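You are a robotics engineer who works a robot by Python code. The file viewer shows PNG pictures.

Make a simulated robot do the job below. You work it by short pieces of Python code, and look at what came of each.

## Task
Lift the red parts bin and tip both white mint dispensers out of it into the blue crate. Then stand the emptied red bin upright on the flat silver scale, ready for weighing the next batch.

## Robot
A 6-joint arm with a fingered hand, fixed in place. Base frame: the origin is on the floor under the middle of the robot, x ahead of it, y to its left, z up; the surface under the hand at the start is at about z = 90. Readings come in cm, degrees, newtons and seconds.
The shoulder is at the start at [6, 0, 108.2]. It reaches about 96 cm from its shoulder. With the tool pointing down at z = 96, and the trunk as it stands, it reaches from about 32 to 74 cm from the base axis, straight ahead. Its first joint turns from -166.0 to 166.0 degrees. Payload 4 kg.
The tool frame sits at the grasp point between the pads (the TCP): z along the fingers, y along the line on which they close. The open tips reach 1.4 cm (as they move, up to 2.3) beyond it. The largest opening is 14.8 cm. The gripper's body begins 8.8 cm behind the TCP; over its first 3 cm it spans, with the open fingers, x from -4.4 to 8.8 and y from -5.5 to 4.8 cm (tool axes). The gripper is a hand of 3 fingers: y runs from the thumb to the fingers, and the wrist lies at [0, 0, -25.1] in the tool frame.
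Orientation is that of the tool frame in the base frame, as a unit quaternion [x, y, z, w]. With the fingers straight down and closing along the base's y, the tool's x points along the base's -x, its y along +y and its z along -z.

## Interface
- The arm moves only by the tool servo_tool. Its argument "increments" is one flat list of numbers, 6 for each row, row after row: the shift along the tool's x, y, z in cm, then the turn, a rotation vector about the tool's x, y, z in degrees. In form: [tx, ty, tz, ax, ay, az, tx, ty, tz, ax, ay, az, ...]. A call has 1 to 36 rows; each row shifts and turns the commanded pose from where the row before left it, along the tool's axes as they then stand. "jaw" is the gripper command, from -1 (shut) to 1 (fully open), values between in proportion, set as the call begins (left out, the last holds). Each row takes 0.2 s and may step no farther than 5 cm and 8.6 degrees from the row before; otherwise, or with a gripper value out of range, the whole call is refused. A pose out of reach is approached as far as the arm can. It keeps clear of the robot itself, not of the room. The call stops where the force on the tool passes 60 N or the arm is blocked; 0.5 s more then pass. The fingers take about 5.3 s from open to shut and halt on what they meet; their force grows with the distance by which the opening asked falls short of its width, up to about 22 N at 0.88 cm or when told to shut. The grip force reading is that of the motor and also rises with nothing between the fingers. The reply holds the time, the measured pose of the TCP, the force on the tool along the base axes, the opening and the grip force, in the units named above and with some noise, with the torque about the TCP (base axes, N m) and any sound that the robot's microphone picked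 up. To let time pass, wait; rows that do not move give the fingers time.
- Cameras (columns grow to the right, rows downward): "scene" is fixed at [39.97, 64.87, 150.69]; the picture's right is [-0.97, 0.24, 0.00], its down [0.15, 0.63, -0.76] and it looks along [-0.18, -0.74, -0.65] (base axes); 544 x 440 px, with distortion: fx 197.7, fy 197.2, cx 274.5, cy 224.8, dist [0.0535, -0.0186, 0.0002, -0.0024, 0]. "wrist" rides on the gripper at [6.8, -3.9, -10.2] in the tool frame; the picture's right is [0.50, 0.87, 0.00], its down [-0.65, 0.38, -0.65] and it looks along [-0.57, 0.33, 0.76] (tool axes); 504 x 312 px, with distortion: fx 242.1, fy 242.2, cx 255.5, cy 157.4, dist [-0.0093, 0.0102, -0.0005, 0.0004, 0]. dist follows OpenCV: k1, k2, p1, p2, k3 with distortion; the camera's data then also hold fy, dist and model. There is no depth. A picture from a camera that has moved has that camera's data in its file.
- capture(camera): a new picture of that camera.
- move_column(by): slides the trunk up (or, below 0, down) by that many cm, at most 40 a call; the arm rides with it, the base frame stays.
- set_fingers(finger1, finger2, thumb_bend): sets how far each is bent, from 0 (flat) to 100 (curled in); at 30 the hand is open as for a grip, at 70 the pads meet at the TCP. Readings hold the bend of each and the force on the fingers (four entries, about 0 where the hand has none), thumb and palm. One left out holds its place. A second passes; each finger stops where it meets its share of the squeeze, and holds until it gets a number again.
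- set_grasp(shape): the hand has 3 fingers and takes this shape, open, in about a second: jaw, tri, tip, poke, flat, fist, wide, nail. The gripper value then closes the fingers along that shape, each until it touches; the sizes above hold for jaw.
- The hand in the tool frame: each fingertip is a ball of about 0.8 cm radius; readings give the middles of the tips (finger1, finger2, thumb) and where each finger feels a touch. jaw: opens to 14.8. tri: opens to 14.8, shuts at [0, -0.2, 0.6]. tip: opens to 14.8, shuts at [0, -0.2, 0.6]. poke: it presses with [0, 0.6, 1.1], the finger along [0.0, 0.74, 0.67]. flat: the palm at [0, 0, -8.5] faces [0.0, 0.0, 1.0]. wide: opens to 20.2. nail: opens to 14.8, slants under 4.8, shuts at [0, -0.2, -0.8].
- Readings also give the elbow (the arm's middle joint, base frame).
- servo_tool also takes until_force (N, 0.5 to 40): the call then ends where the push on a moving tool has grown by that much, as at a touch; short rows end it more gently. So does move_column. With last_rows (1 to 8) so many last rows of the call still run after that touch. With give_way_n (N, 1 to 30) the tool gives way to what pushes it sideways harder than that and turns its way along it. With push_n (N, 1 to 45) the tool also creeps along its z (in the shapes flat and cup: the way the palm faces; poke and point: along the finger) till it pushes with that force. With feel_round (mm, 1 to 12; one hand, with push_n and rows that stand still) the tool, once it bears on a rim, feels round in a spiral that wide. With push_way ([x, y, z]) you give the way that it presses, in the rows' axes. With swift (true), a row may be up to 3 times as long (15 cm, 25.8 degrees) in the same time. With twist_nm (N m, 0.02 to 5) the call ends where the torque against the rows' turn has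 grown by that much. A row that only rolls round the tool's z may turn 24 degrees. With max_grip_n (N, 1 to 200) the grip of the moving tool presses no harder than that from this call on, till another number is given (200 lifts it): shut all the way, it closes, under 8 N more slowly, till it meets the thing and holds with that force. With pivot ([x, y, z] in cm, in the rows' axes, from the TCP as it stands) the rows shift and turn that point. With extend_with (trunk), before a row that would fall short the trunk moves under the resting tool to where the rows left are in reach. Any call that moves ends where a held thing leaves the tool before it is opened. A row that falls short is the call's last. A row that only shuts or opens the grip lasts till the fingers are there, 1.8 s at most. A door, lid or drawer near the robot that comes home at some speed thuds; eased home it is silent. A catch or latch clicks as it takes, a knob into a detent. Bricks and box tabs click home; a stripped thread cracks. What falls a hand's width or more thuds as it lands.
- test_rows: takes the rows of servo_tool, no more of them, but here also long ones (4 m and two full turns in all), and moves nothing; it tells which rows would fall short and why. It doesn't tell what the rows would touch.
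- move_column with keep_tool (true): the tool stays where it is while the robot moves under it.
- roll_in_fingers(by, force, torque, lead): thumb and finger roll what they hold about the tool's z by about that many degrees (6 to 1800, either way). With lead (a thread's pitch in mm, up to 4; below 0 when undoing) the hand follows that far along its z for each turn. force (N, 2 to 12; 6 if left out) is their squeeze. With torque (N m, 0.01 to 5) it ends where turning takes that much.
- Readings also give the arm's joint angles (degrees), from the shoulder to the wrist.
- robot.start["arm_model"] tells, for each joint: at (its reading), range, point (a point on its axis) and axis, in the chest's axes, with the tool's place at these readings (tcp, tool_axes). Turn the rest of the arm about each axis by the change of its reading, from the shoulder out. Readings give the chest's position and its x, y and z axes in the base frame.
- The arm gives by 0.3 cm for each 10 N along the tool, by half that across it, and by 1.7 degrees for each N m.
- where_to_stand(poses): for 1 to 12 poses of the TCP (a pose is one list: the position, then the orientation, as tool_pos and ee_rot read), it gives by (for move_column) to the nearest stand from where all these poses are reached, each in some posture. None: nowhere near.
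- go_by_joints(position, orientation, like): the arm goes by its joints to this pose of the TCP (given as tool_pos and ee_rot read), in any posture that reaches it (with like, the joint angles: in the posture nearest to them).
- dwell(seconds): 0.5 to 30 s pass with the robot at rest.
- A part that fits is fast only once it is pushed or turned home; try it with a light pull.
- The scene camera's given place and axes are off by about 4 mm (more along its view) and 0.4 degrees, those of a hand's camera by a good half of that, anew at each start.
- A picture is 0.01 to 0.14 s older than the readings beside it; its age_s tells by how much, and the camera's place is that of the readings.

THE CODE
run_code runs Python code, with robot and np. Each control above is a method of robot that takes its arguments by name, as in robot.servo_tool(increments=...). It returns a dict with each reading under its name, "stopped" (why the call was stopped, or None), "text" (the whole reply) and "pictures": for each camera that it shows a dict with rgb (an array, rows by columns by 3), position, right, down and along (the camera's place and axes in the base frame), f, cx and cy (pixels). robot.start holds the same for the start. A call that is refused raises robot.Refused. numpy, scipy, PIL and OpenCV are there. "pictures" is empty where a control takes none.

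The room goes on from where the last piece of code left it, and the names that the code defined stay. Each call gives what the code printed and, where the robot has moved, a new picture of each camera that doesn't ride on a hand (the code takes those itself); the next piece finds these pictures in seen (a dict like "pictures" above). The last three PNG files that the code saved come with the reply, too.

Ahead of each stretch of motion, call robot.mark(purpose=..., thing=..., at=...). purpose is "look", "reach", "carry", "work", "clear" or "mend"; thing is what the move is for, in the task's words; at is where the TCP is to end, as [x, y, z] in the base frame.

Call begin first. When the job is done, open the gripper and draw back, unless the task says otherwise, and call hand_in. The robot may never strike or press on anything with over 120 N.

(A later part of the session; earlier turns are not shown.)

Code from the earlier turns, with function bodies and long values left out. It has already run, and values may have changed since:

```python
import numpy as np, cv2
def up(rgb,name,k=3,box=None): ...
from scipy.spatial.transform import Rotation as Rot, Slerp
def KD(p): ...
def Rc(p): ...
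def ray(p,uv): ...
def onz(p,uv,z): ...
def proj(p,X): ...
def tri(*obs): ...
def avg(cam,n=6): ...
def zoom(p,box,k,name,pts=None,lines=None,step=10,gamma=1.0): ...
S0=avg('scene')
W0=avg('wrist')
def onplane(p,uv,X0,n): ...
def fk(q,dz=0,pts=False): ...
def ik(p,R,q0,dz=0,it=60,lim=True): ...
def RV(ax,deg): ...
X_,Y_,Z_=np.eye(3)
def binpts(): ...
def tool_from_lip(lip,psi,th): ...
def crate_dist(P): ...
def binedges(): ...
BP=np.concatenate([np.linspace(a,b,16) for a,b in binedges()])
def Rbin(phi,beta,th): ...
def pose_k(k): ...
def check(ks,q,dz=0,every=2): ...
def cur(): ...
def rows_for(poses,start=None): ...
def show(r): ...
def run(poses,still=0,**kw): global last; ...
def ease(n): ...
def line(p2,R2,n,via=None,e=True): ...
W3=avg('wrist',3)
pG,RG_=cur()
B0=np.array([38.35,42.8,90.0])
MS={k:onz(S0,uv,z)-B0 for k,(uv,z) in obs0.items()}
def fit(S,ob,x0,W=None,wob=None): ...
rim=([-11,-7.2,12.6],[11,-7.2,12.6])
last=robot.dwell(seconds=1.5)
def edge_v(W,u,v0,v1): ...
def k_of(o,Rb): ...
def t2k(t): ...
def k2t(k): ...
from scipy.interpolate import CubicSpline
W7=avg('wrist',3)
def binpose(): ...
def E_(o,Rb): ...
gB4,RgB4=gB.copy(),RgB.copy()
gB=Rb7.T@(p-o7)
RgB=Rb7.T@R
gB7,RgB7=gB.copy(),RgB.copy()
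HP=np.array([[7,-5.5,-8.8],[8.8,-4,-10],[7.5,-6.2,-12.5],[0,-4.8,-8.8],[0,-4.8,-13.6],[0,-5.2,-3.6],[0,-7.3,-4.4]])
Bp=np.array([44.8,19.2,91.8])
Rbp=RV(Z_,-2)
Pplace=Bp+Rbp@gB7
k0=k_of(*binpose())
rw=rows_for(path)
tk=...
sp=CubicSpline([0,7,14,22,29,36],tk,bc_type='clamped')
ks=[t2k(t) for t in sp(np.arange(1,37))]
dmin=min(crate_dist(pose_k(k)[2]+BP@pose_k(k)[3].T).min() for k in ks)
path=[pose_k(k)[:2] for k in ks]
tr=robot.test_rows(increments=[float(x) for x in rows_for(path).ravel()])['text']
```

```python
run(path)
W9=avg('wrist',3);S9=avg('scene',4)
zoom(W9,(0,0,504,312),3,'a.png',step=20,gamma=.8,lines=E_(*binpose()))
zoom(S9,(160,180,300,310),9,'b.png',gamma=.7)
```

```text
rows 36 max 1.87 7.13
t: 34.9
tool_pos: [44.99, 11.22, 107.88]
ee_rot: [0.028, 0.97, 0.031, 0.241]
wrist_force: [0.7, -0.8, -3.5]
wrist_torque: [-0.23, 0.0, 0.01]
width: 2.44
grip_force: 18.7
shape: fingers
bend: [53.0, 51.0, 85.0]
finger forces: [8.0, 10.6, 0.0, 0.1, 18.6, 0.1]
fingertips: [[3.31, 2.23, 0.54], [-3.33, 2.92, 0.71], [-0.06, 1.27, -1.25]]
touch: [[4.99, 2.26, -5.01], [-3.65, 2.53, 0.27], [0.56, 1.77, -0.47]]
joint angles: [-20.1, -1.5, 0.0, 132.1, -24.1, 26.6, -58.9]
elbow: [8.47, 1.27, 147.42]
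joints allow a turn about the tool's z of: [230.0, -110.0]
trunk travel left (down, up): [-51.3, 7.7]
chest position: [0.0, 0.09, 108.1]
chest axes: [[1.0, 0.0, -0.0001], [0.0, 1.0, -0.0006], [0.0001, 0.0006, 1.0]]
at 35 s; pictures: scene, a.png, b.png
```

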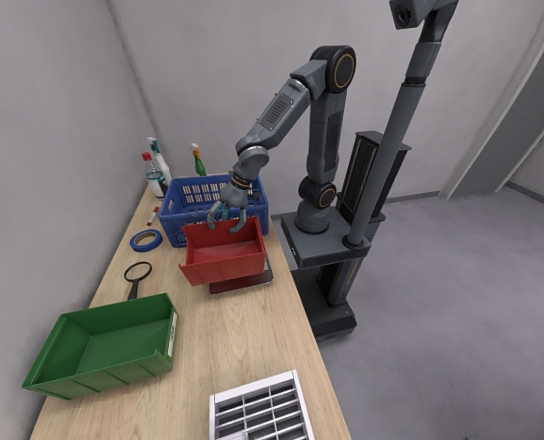

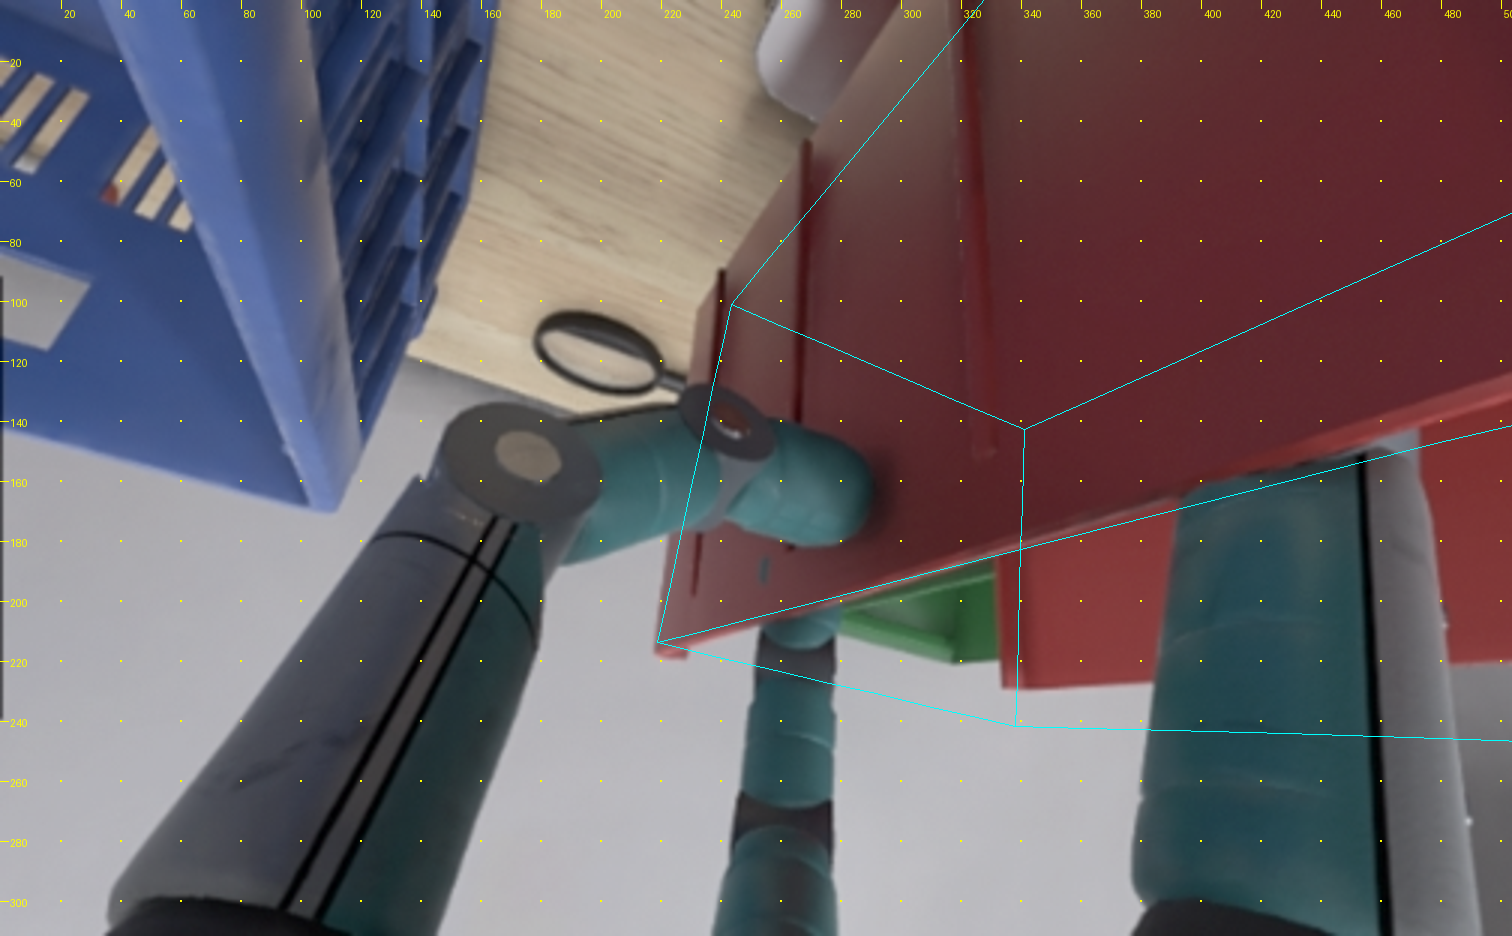

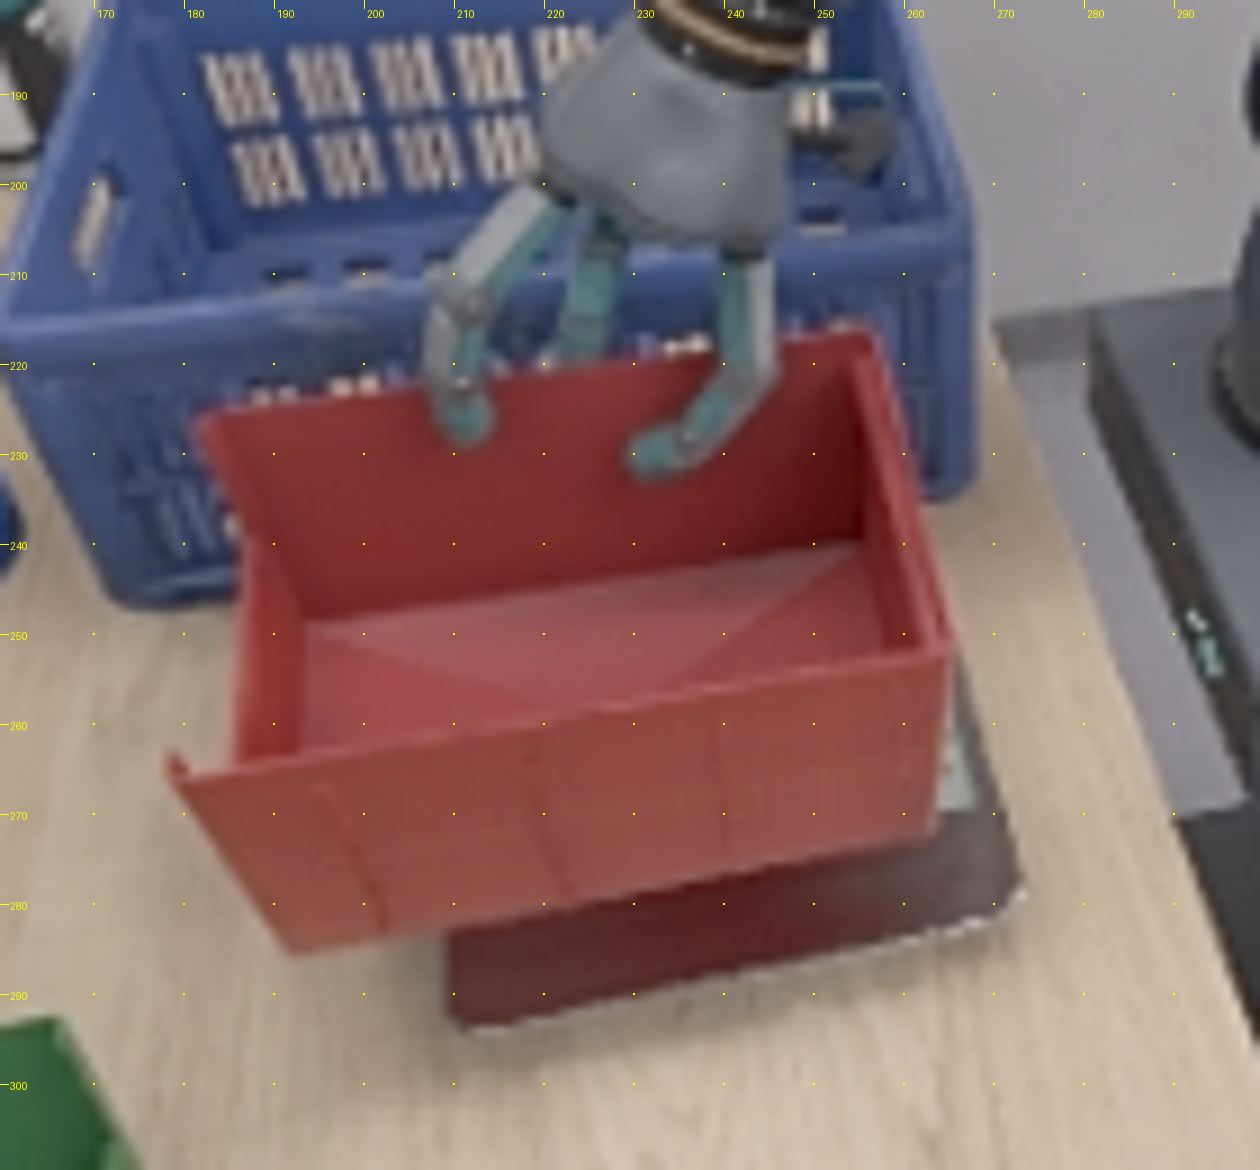

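```python
o,Rb=binpose()
MS['bb+']=onz(S0,(307,356.5),90.2)-B0
o9,Rb9=fit(S9,{'rb-':(256,215.5),'rb+':(265,251.5),'rf-':(182.5,225.7),'rf+':(179,266.3),'fb-':(255,239.5),'ff-':(193.5,248.7),'bf+':(191.5,285.7),'bb+':(263.3,271.7)},np.r_[o,np.degrees(Rot.from_matrix(Rb).as_rotvec())],W9,[([11.3,-7.2,12.6],(219,218)),([11.3,7.2,12.6],(339,229)),(rim,(500,131)),(rim,(340,181))])
p,R=cur(); print(o9+binpts()@Rb9.T)
for t in last['fingertips']: print(Rb9.T@(p+R@np.array(t)-o9))
print(np.degrees(Rot.from_matrix(R@RgB4.T).as_rotvec()))
print('scale corner',onz(W9,(252,18),91.8),onz(W9,(256,0),91.8),onz(W9,(271,40),91.8),'crate rim',onz(W9,(112,169),107.2),onz(W9,(58,0),107.2),W9['position'])
```

```text
fit [45.01 18.27 97.04 -8.03 -1.01  0.06] res [-0.2  0.7 -0.6 -0.2 -0.1 -0.4 -0.1 -0.3  0.  -0.2  0.3 -0.1  0.4  0.2 -0.3  0.1 -0.   0.1  0.8 -0.3 -0.   0. ]
[[ 33.66  11.11  97.85]
 [ 33.44  12.87 110.32]
 [ 33.66  25.37  95.83]
 [ 33.44  27.13 108.31]
 [ 56.36  11.16  98.24]
 [ 56.14  12.92 110.72]
 [ 56.36  25.42  96.23]
 [ 56.14  27.18 108.7 ]]
[-2.45 -5.78  8.31]
[ 3.56 -5.97 11.2 ]
[-0.31 -7.47 11.14]
[-7.24  1.06  1.36]
scale corner [51.01 10.4  91.8 ] [49.14  9.99 91.8 ] [52.28 13.22 91.8 ] crate rim [ 63.91   1.88 107.2 ] [ 41.61   2.58 107.2 ] [ 33.97   7.14 113.47]
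at 35 s; pictures: none, as the robot has not moved
```

```python
p,R=cur(); Rpl=RV(X_,1.5)@RV(Y_,1.0)@RV(Z_,-0.7)@R
tgt=np.array([44.9,10.25,101.6])
robot.mark(purpose='carry',thing='emptied red bin onto the silver scale',at=tgt.tolist())
zs=np.r_[np.linspace(p[2],103.6,9)[1:],np.linspace(103.6,tgt[2],8)[1:]]
sl=Slerp([0,1],Rot.from_matrix([R,Rpl]))
path=[(np.array([np.interp(z,[103.6,p[2]],[tgt[0],p[0]]),np.interp(z,[101.8,103.5,104.5,p[2]],[tgt[1],11.3,11.4,p[1]]),z]),sl(np.interp(z,[104,p[2]],[1,0])).as_matrix()) for z in zs]
run(path,until_force=5,still=2)
W10=avg('wrist',3);S10=avg('scene',4)
zoom(W10,(0,0,504,312),3,'a.png',step=20,gamma=.8)
zoom(S10,(160,180,300,310),9,'b.png',gamma=.7)
```

```text
rows 15 max 0.54 0.27
t: 39.0
tool_pos: [44.54, 10.39, 101.79]
ee_rot: [0.043, 0.971, 0.053, 0.231]
wrist_force: [-0.1, 1.0, -0.2]
mean force: [-0.04, -1.59, 1.19]
wrist_torque: [-0.07, 0.08, 0.0]
width: 2.46
grip_force: 16.4
shape: fingers
bend: [52.0, 51.0, 86.0]
finger forces: [8.3, 8.6, 0.0, 0.1, 15.9, 0.0]
fingertips: [[3.3, 2.35, 0.59], [-3.36, 2.72, 0.73], [-0.06, 1.27, -1.25]]
touch: [[3.31, 1.79, 0.64], [-3.41, 2.26, 0.62], [0.42, 1.84, -0.54]]
joint angles: [-16.7, 4.6, 0.0, 138.8, -19.9, 11.3, -55.0]
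elbow: [12.52, 2.18, 147.2]
joints allow a turn about the tool's z of: [230.0, -120.0]
trunk travel left (down, up): [-51.3, 7.7]
chest position: [0.01, 0.1, 108.09]
chest axes: [[1.0, 0.0001, -0.0001], [-0.0001, 1.0, -0.0006], [0.0001, 0.0006, 1.0]]
heard: click
stopped in row 17: the force on the tool changed by as much as was asked; the commanded pose now lies on the row's line, as far along as the tool got
at 39 s; pictures: scene, a.png, b.png
```

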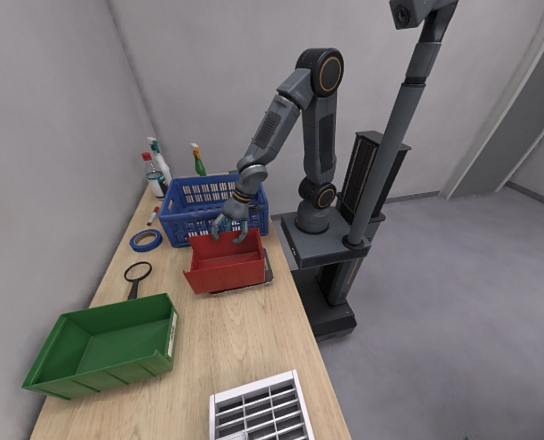

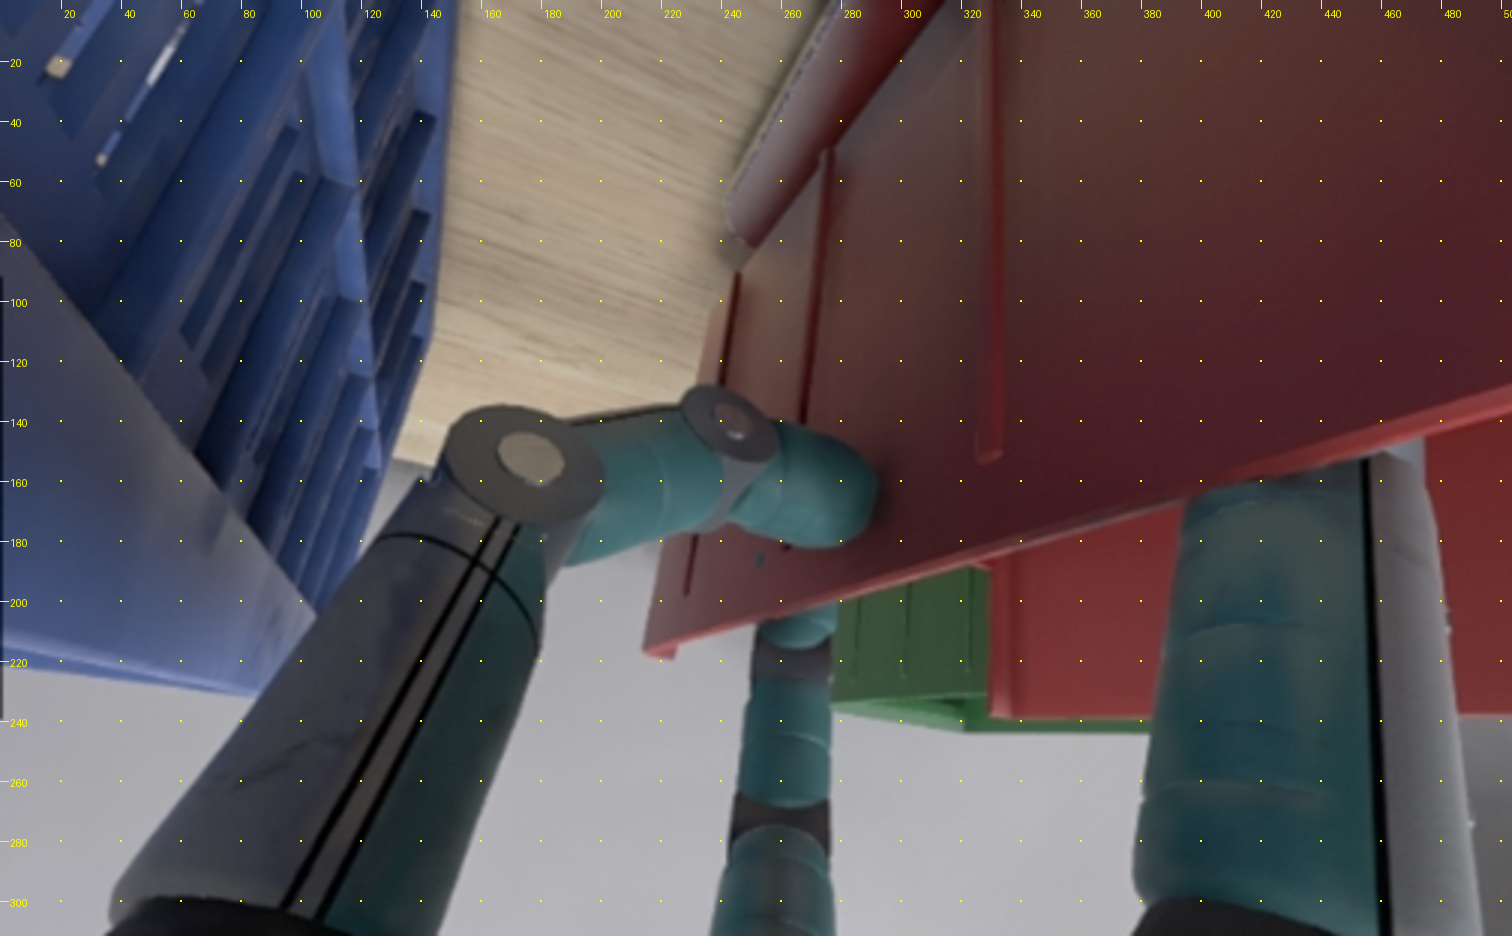

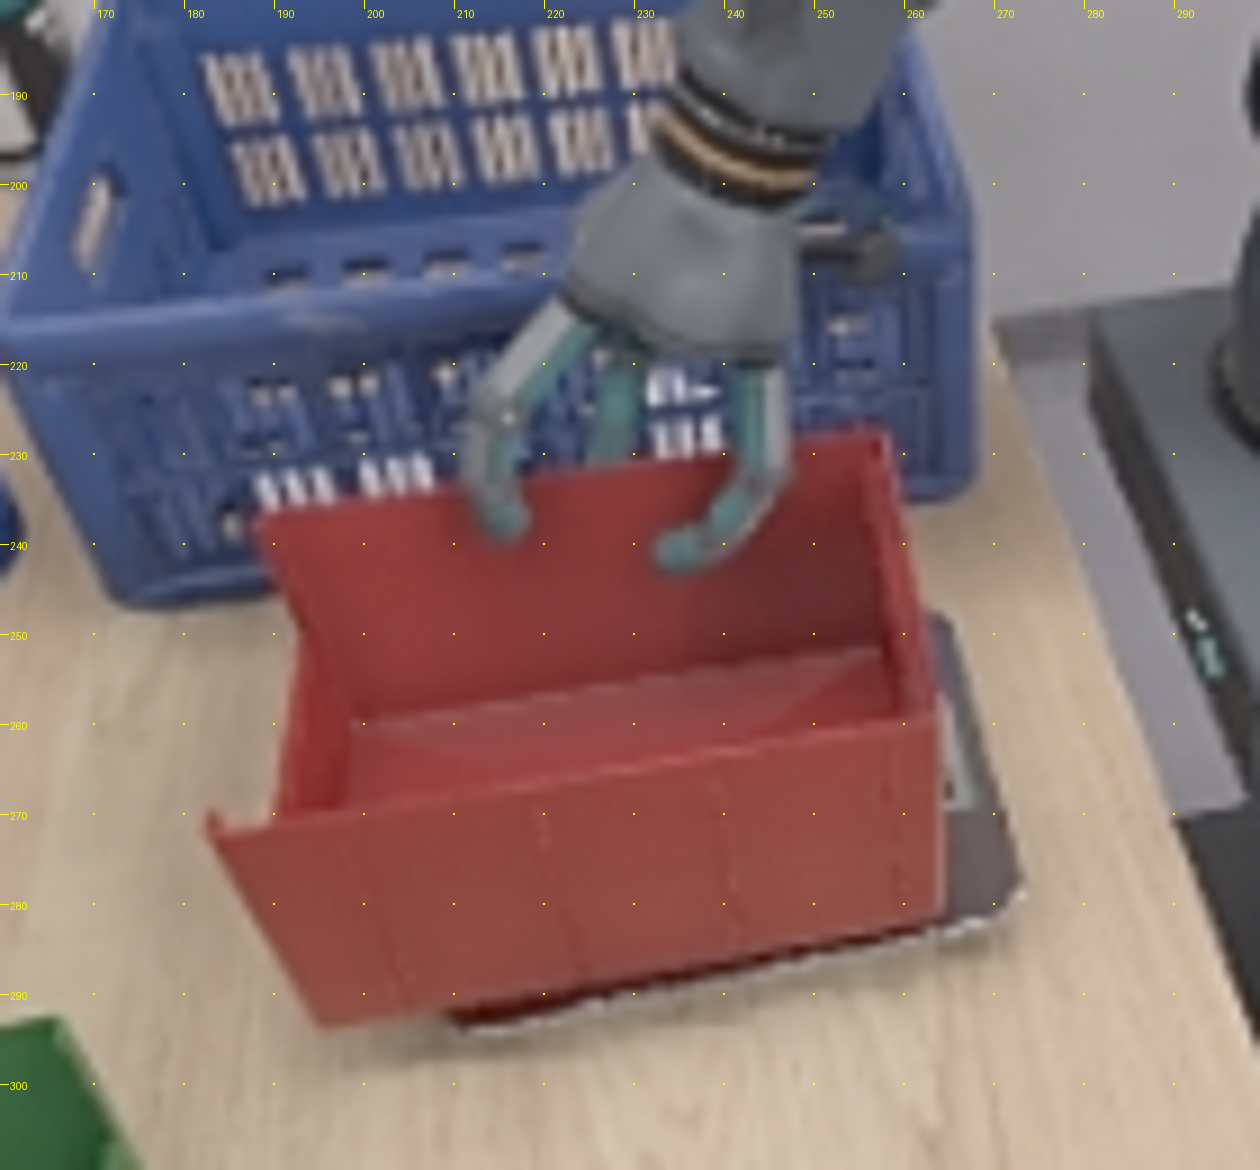

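```python
S10=avg('scene',10)
o,Rb=binpose()
o10,Rb10=fit(S10,{'rb-':(258,227),'rb+':(264,258.5),'rf-':(188.5,237),'rf+':(183,272.3),'fb-':(257,251.3),'ff-':(198.5,259.7),'bf+':(195,293.7),'bb+':(264.3,280.3)},np.r_[o,np.degrees(Rot.from_matrix(Rb).as_rotvec())],W10,[([11.3,-7.2,12.6],(214.5,217)),([11.3,7.2,12.6],(335,238.5)),(rim,(500,133)),(rim,(340,181))])
print(o10+binpts()@Rb10.T)
for z in (91.8,92.4,92.7): print('button',[onz(S0,uv,z) for uv in [(257.7,252.2),(262.3,252.2),(260,250.3),(260,254.2)]])
zoom(S10,(240,235,290,290),20,'a.png',gamma=.8)
zoom(S0,(240,235,290,290),20,'b.png',gamma=.8,lines=[[o10+Rb10@np.array(a) for a in [(0,-6.9,0),(-11.05,-6.9,0),(-11.05,6.7,0),(0,6.7,0)]]])
```

```text
fit [44.83 18.76 91.98 -0.87  0.18 -1.73] res [-1.3  0.3 -0.6 -0.   0.4 -0.8  0.1 -0.4  0.2 -0.6  0.7  0.   0.5  0.5 -0.4  0.7 -0.1  0.4  0.9 -0.1  0.1  0.1]
[[ 33.27  11.91  92.13]
 [ 33.31  12.1  104.73]
 [ 33.7   26.3   91.91]
 [ 33.74  26.49 104.51]
 [ 55.96  11.23  92.06]
 [ 56.    11.42 104.66]
 [ 56.39  25.62  91.84]
 [ 56.43  25.81 104.44]]
button [array([33.75, 12.03, 91.8 ]), array([31.99, 12.47, 91.8 ]), array([32.68, 11.26, 91.8 ]), array([33.06, 13.28, 91.8 ])]
button [array([33.81, 12.57, 92.4 ]), array([32.07, 13.01, 92.4 ]), array([32.75, 11.81, 92.4 ]), array([33.13, 13.81, 92.4 ])]
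button [array([33.84, 12.84, 92.7 ]), array([32.11, 13.27, 92.7 ]), array([32.79, 12.08, 92.7 ]), array([33.16, 14.07, 92.7 ])]
at 39 s; pictures: a.png, b.png
```

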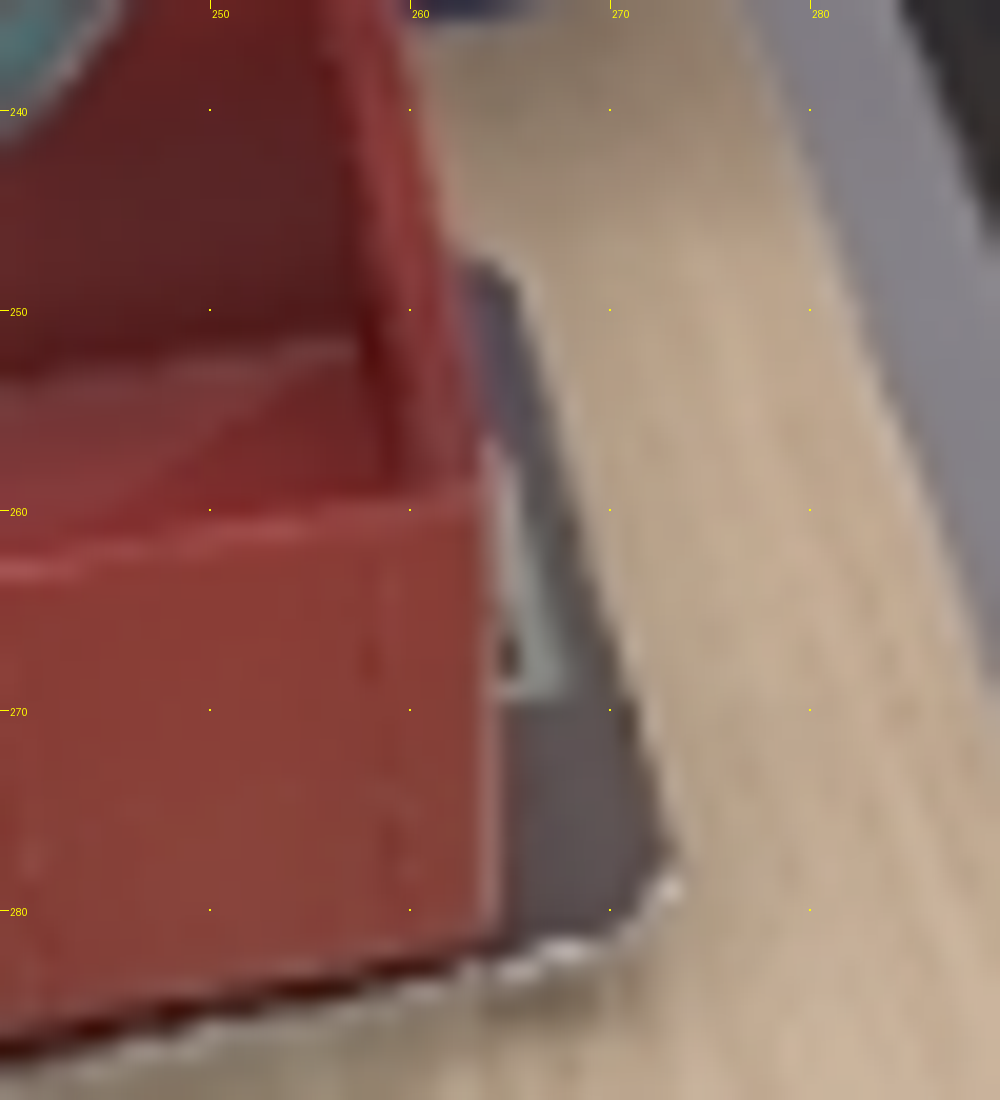

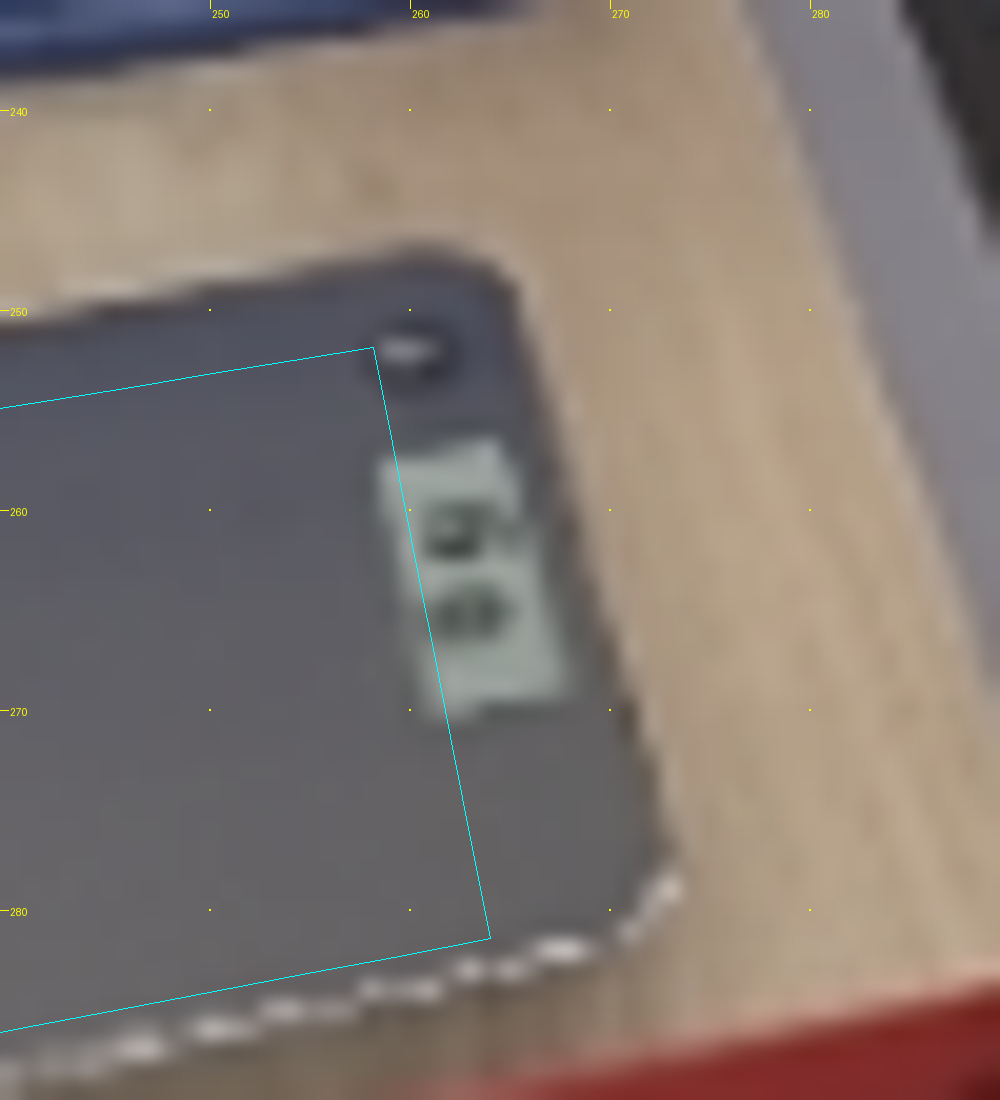

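```python
p,R=cur(); R2=RV(Z_,0.8)@R
tgt=np.array([p[0]+0.85,p[1],101.75])
robot.mark(purpose='mend',thing='emptied red bin on the silver scale',at=tgt.tolist())
path=[(p+[0.05,0.15,0.4],R),(p+[0.3,0.3,0.7],R),(p+[0.65,0.3,0.7],R2),(p+[0.85,0.25,0.55],R2),(p+[0.85,0.15,0.3],R2),(p+[0.85,0.05,0.1],R2),(tgt,R2)]
run(path,still=2)
W11=avg('wrist',3);S11=avg('scene',8)
zoom(W11,(0,0,504,312),3,'a.png',step=20,gamma=.8)
zoom(S11,(160,180,300,310),9,'b.png',gamma=.7)
zoom(S11,(240,235,290,290),20,'c.png',gamma=.8)
```

```text
rows 7 max 0.43 0.8
t: 40.9
tool_pos: [45.52, 10.2, 101.8]
ee_rot: [0.037, 0.971, 0.052, 0.231]
wrist_force: [0.5, -1.2, -0.9]
mean force: [-0.16, -0.77, -1.0]
wrist_torque: [0.01, 0.05, 0.04]
width: 2.46
grip_force: 18.2
shape: fingers
bend: [52.0, 51.0, 86.0]
finger forces: [9.1, 9.0, 0.0, 0.0, 18.8, 0.1]
fingertips: [[3.3, 2.35, 0.59], [-3.36, 2.72, 0.73], [-0.02, 1.29, -1.23]]
touch: [[3.4, 1.85, 0.64], [-3.34, 2.29, 0.59], [0.41, 1.78, -0.49]]
joint angles: [-16.0, 5.6, 0.0, 137.5, -17.1, 11.6, -59.1]
elbow: [13.3, 2.18, 146.59]
joints allow a turn about the tool's z of: [230.0, -120.0]
trunk travel left (down, up): [-51.3, 7.7]
chest position: [0.0, 0.08, 108.1]
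chest axes: [[1.0, 0.0, 0.0], [0.0, 1.0, -0.0005], [0.0, 0.0005, 1.0]]
at 41 s; pictures: scene, a.png, b.png, c.png
```

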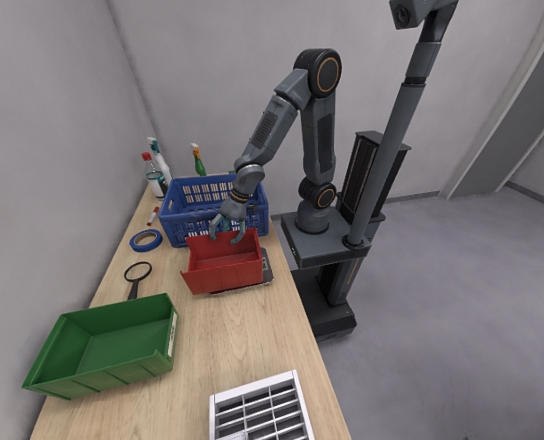

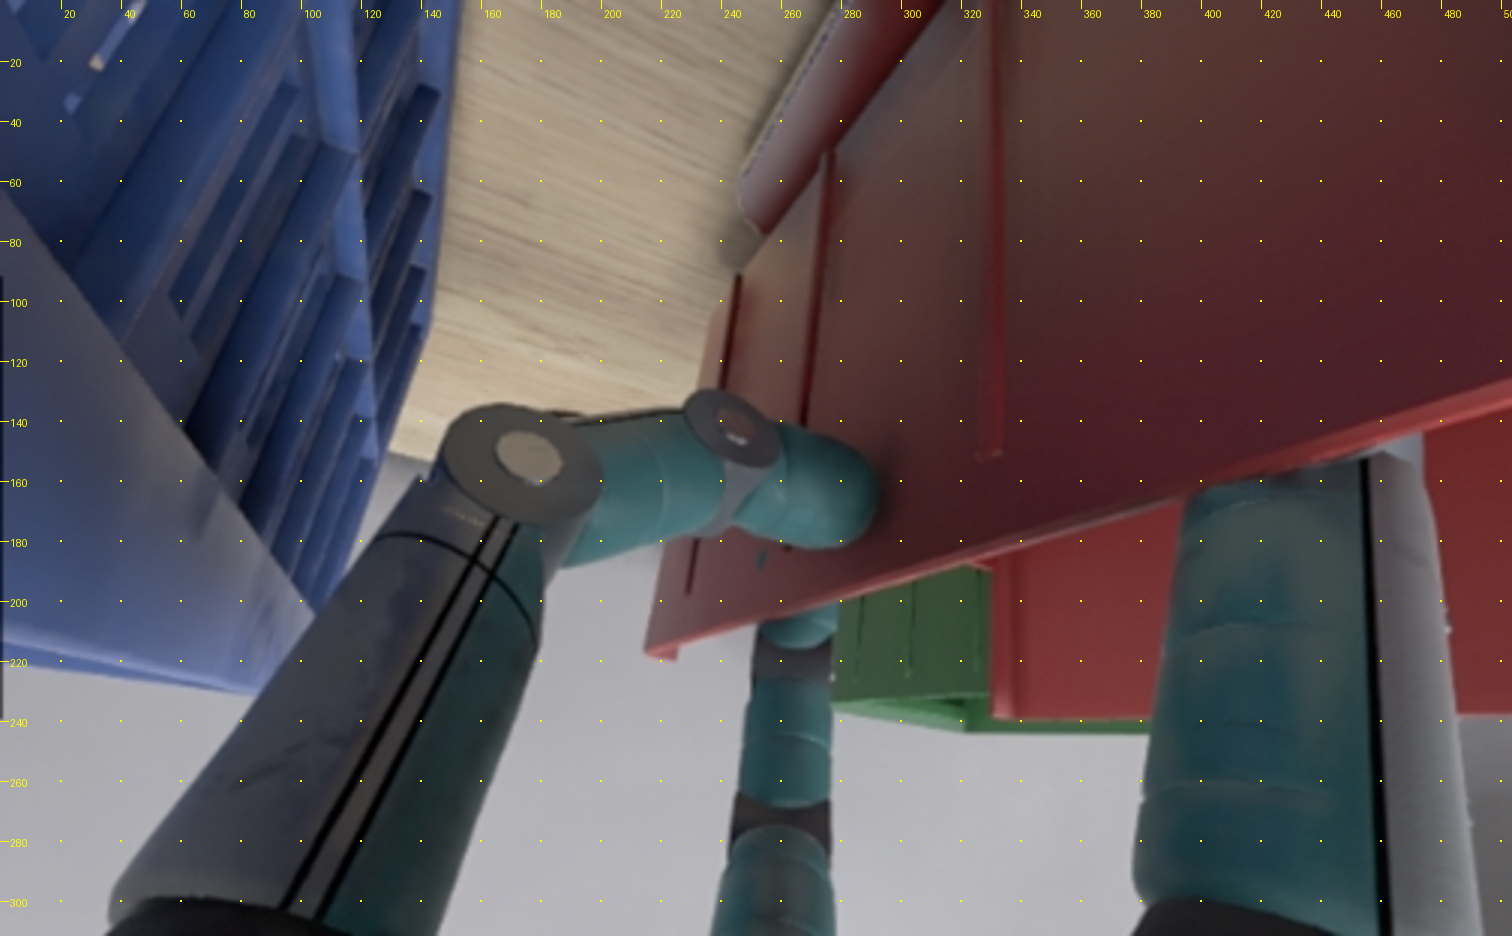

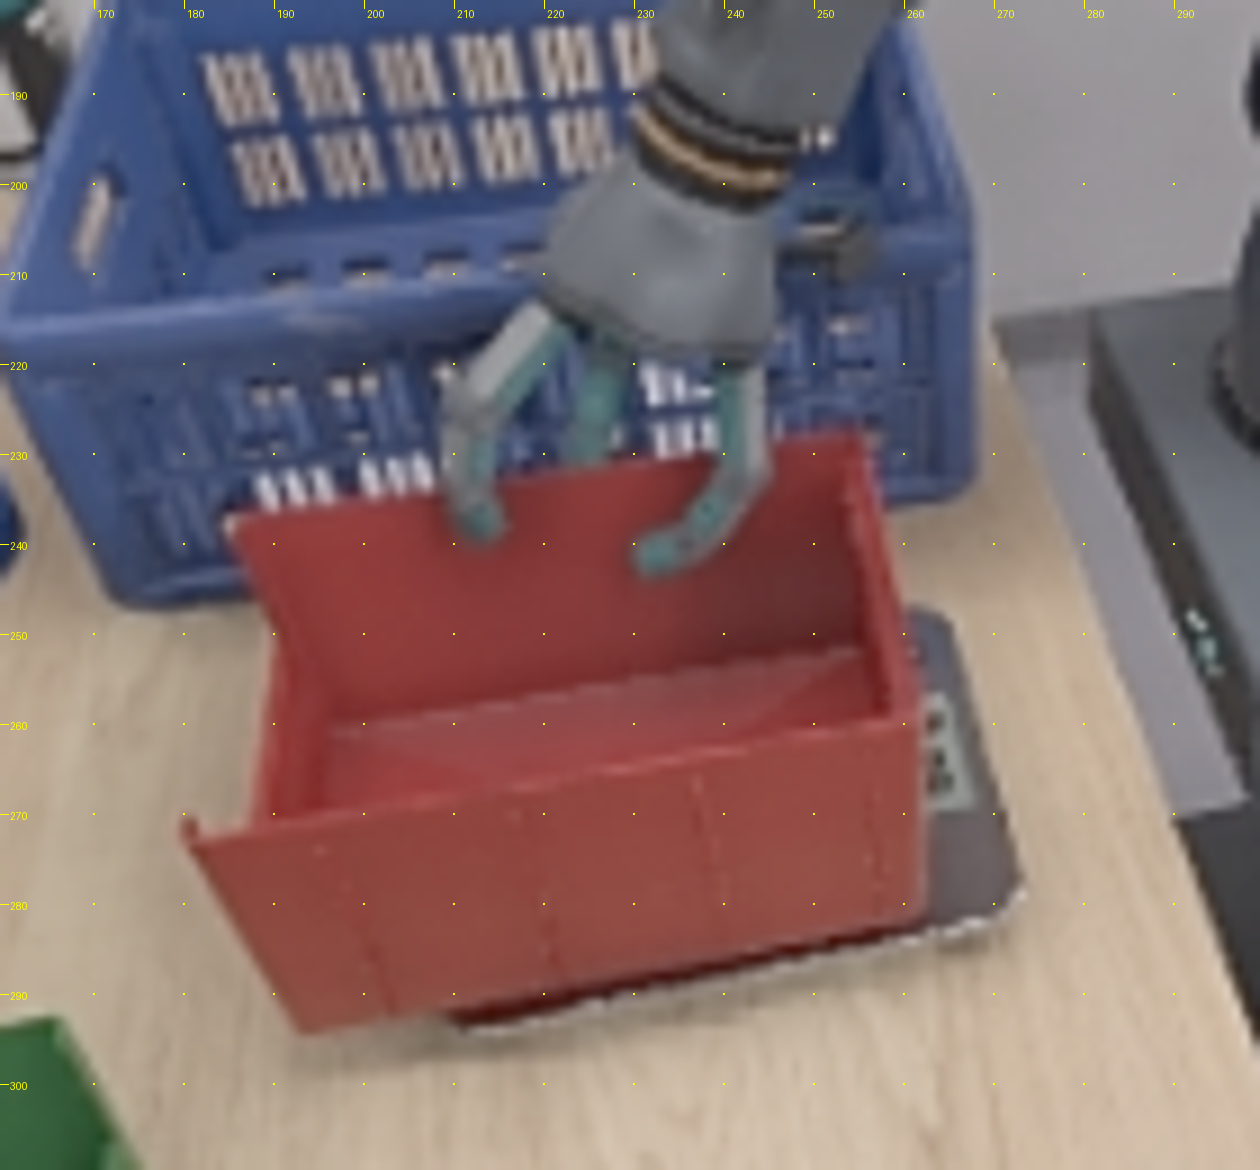

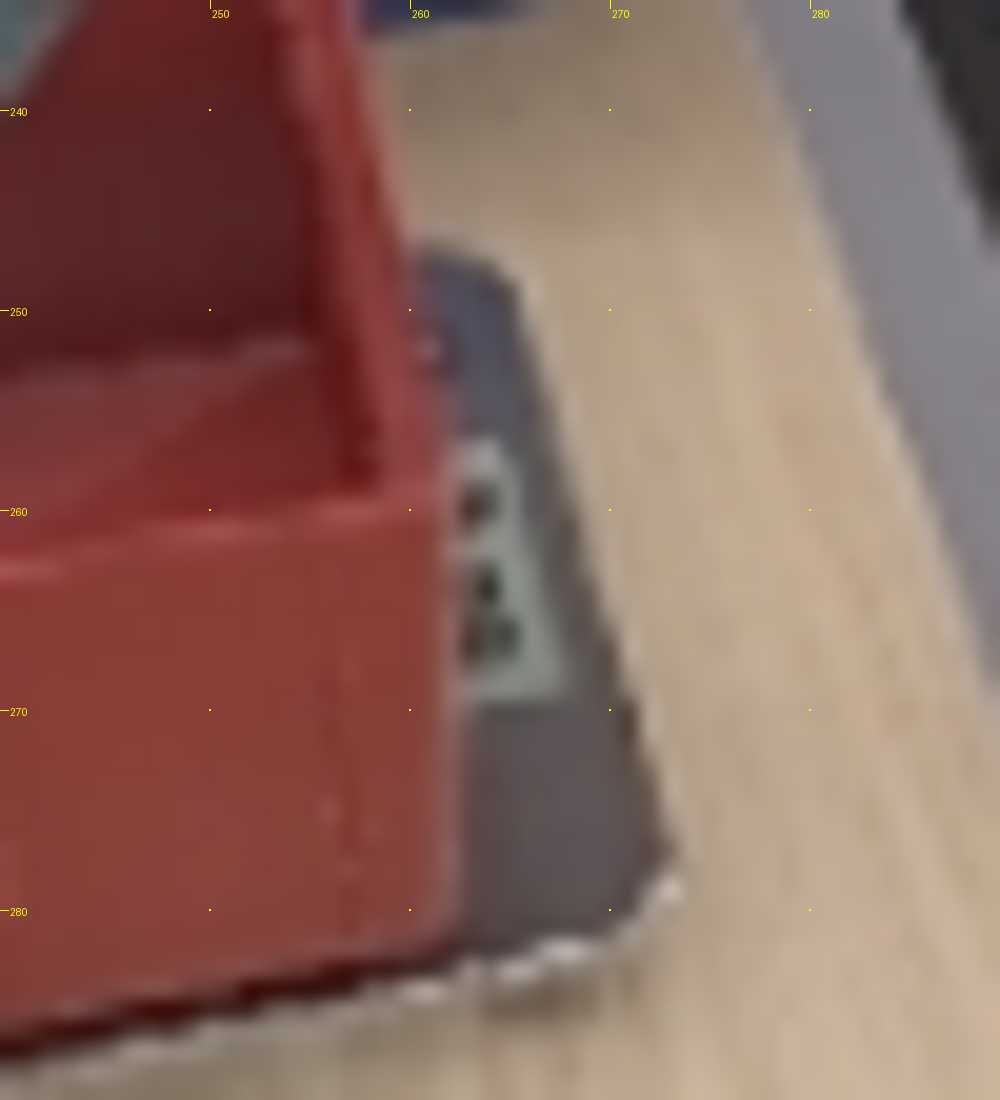

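```python
p,R=cur()
robot.mark(purpose='clear',thing='emptied red bin',at=p.tolist())
last=robot.set_fingers(finger1=44,finger2=44,thumb_bend=68); print(last['text'])
W12=avg('wrist',3);S12=avg('scene',10)
zoom(W12,(0,0,504,312),3,'a.png',step=20,gamma=.8)
zoom(S12,(160,180,300,310),9,'b.png',gamma=.7)
zoom(S12,(240,235,290,290),20,'c.png',gamma=.8)
```

```text
t: 42.3
tool_pos: [45.63, 10.42, 101.73]
ee_rot: [0.037, 0.971, 0.052, 0.23]
wrist_force: [-0.8, 0.7, -0.4]
mean force: [0.29, 0.0, -0.05]
wrist_torque: [-0.04, 0.02, 0.02]
width: 4.83
grip_force: 0.1
shape: fingers
bend: [44.0, 45.0, 68.0]
finger forces: [0.0, 0.9, 0.1, 0.0, 0.0, 0.1]
fingertips: [[4.87, 2.78, 0.57], [-4.69, 2.58, 0.5], [-0.02, -1.14, 0.62]]
touch: [-, [-4.81, 1.86, 0.49], -]
joint angles: [-16.1, 5.9, 0.0, 137.4, -17.6, 11.3, -58.4]
elbow: [13.18, 2.1, 146.76]
trunk travel left (down, up): [-51.3, 7.7]
chest position: [0.01, 0.1, 108.1]
chest axes: [[1.0, 0.0, 0.0], [0.0, 1.0, -0.0006], [0.0, 0.0006, 1.0]]
at 42 s; pictures: scene, a.png, b.png, c.png
```

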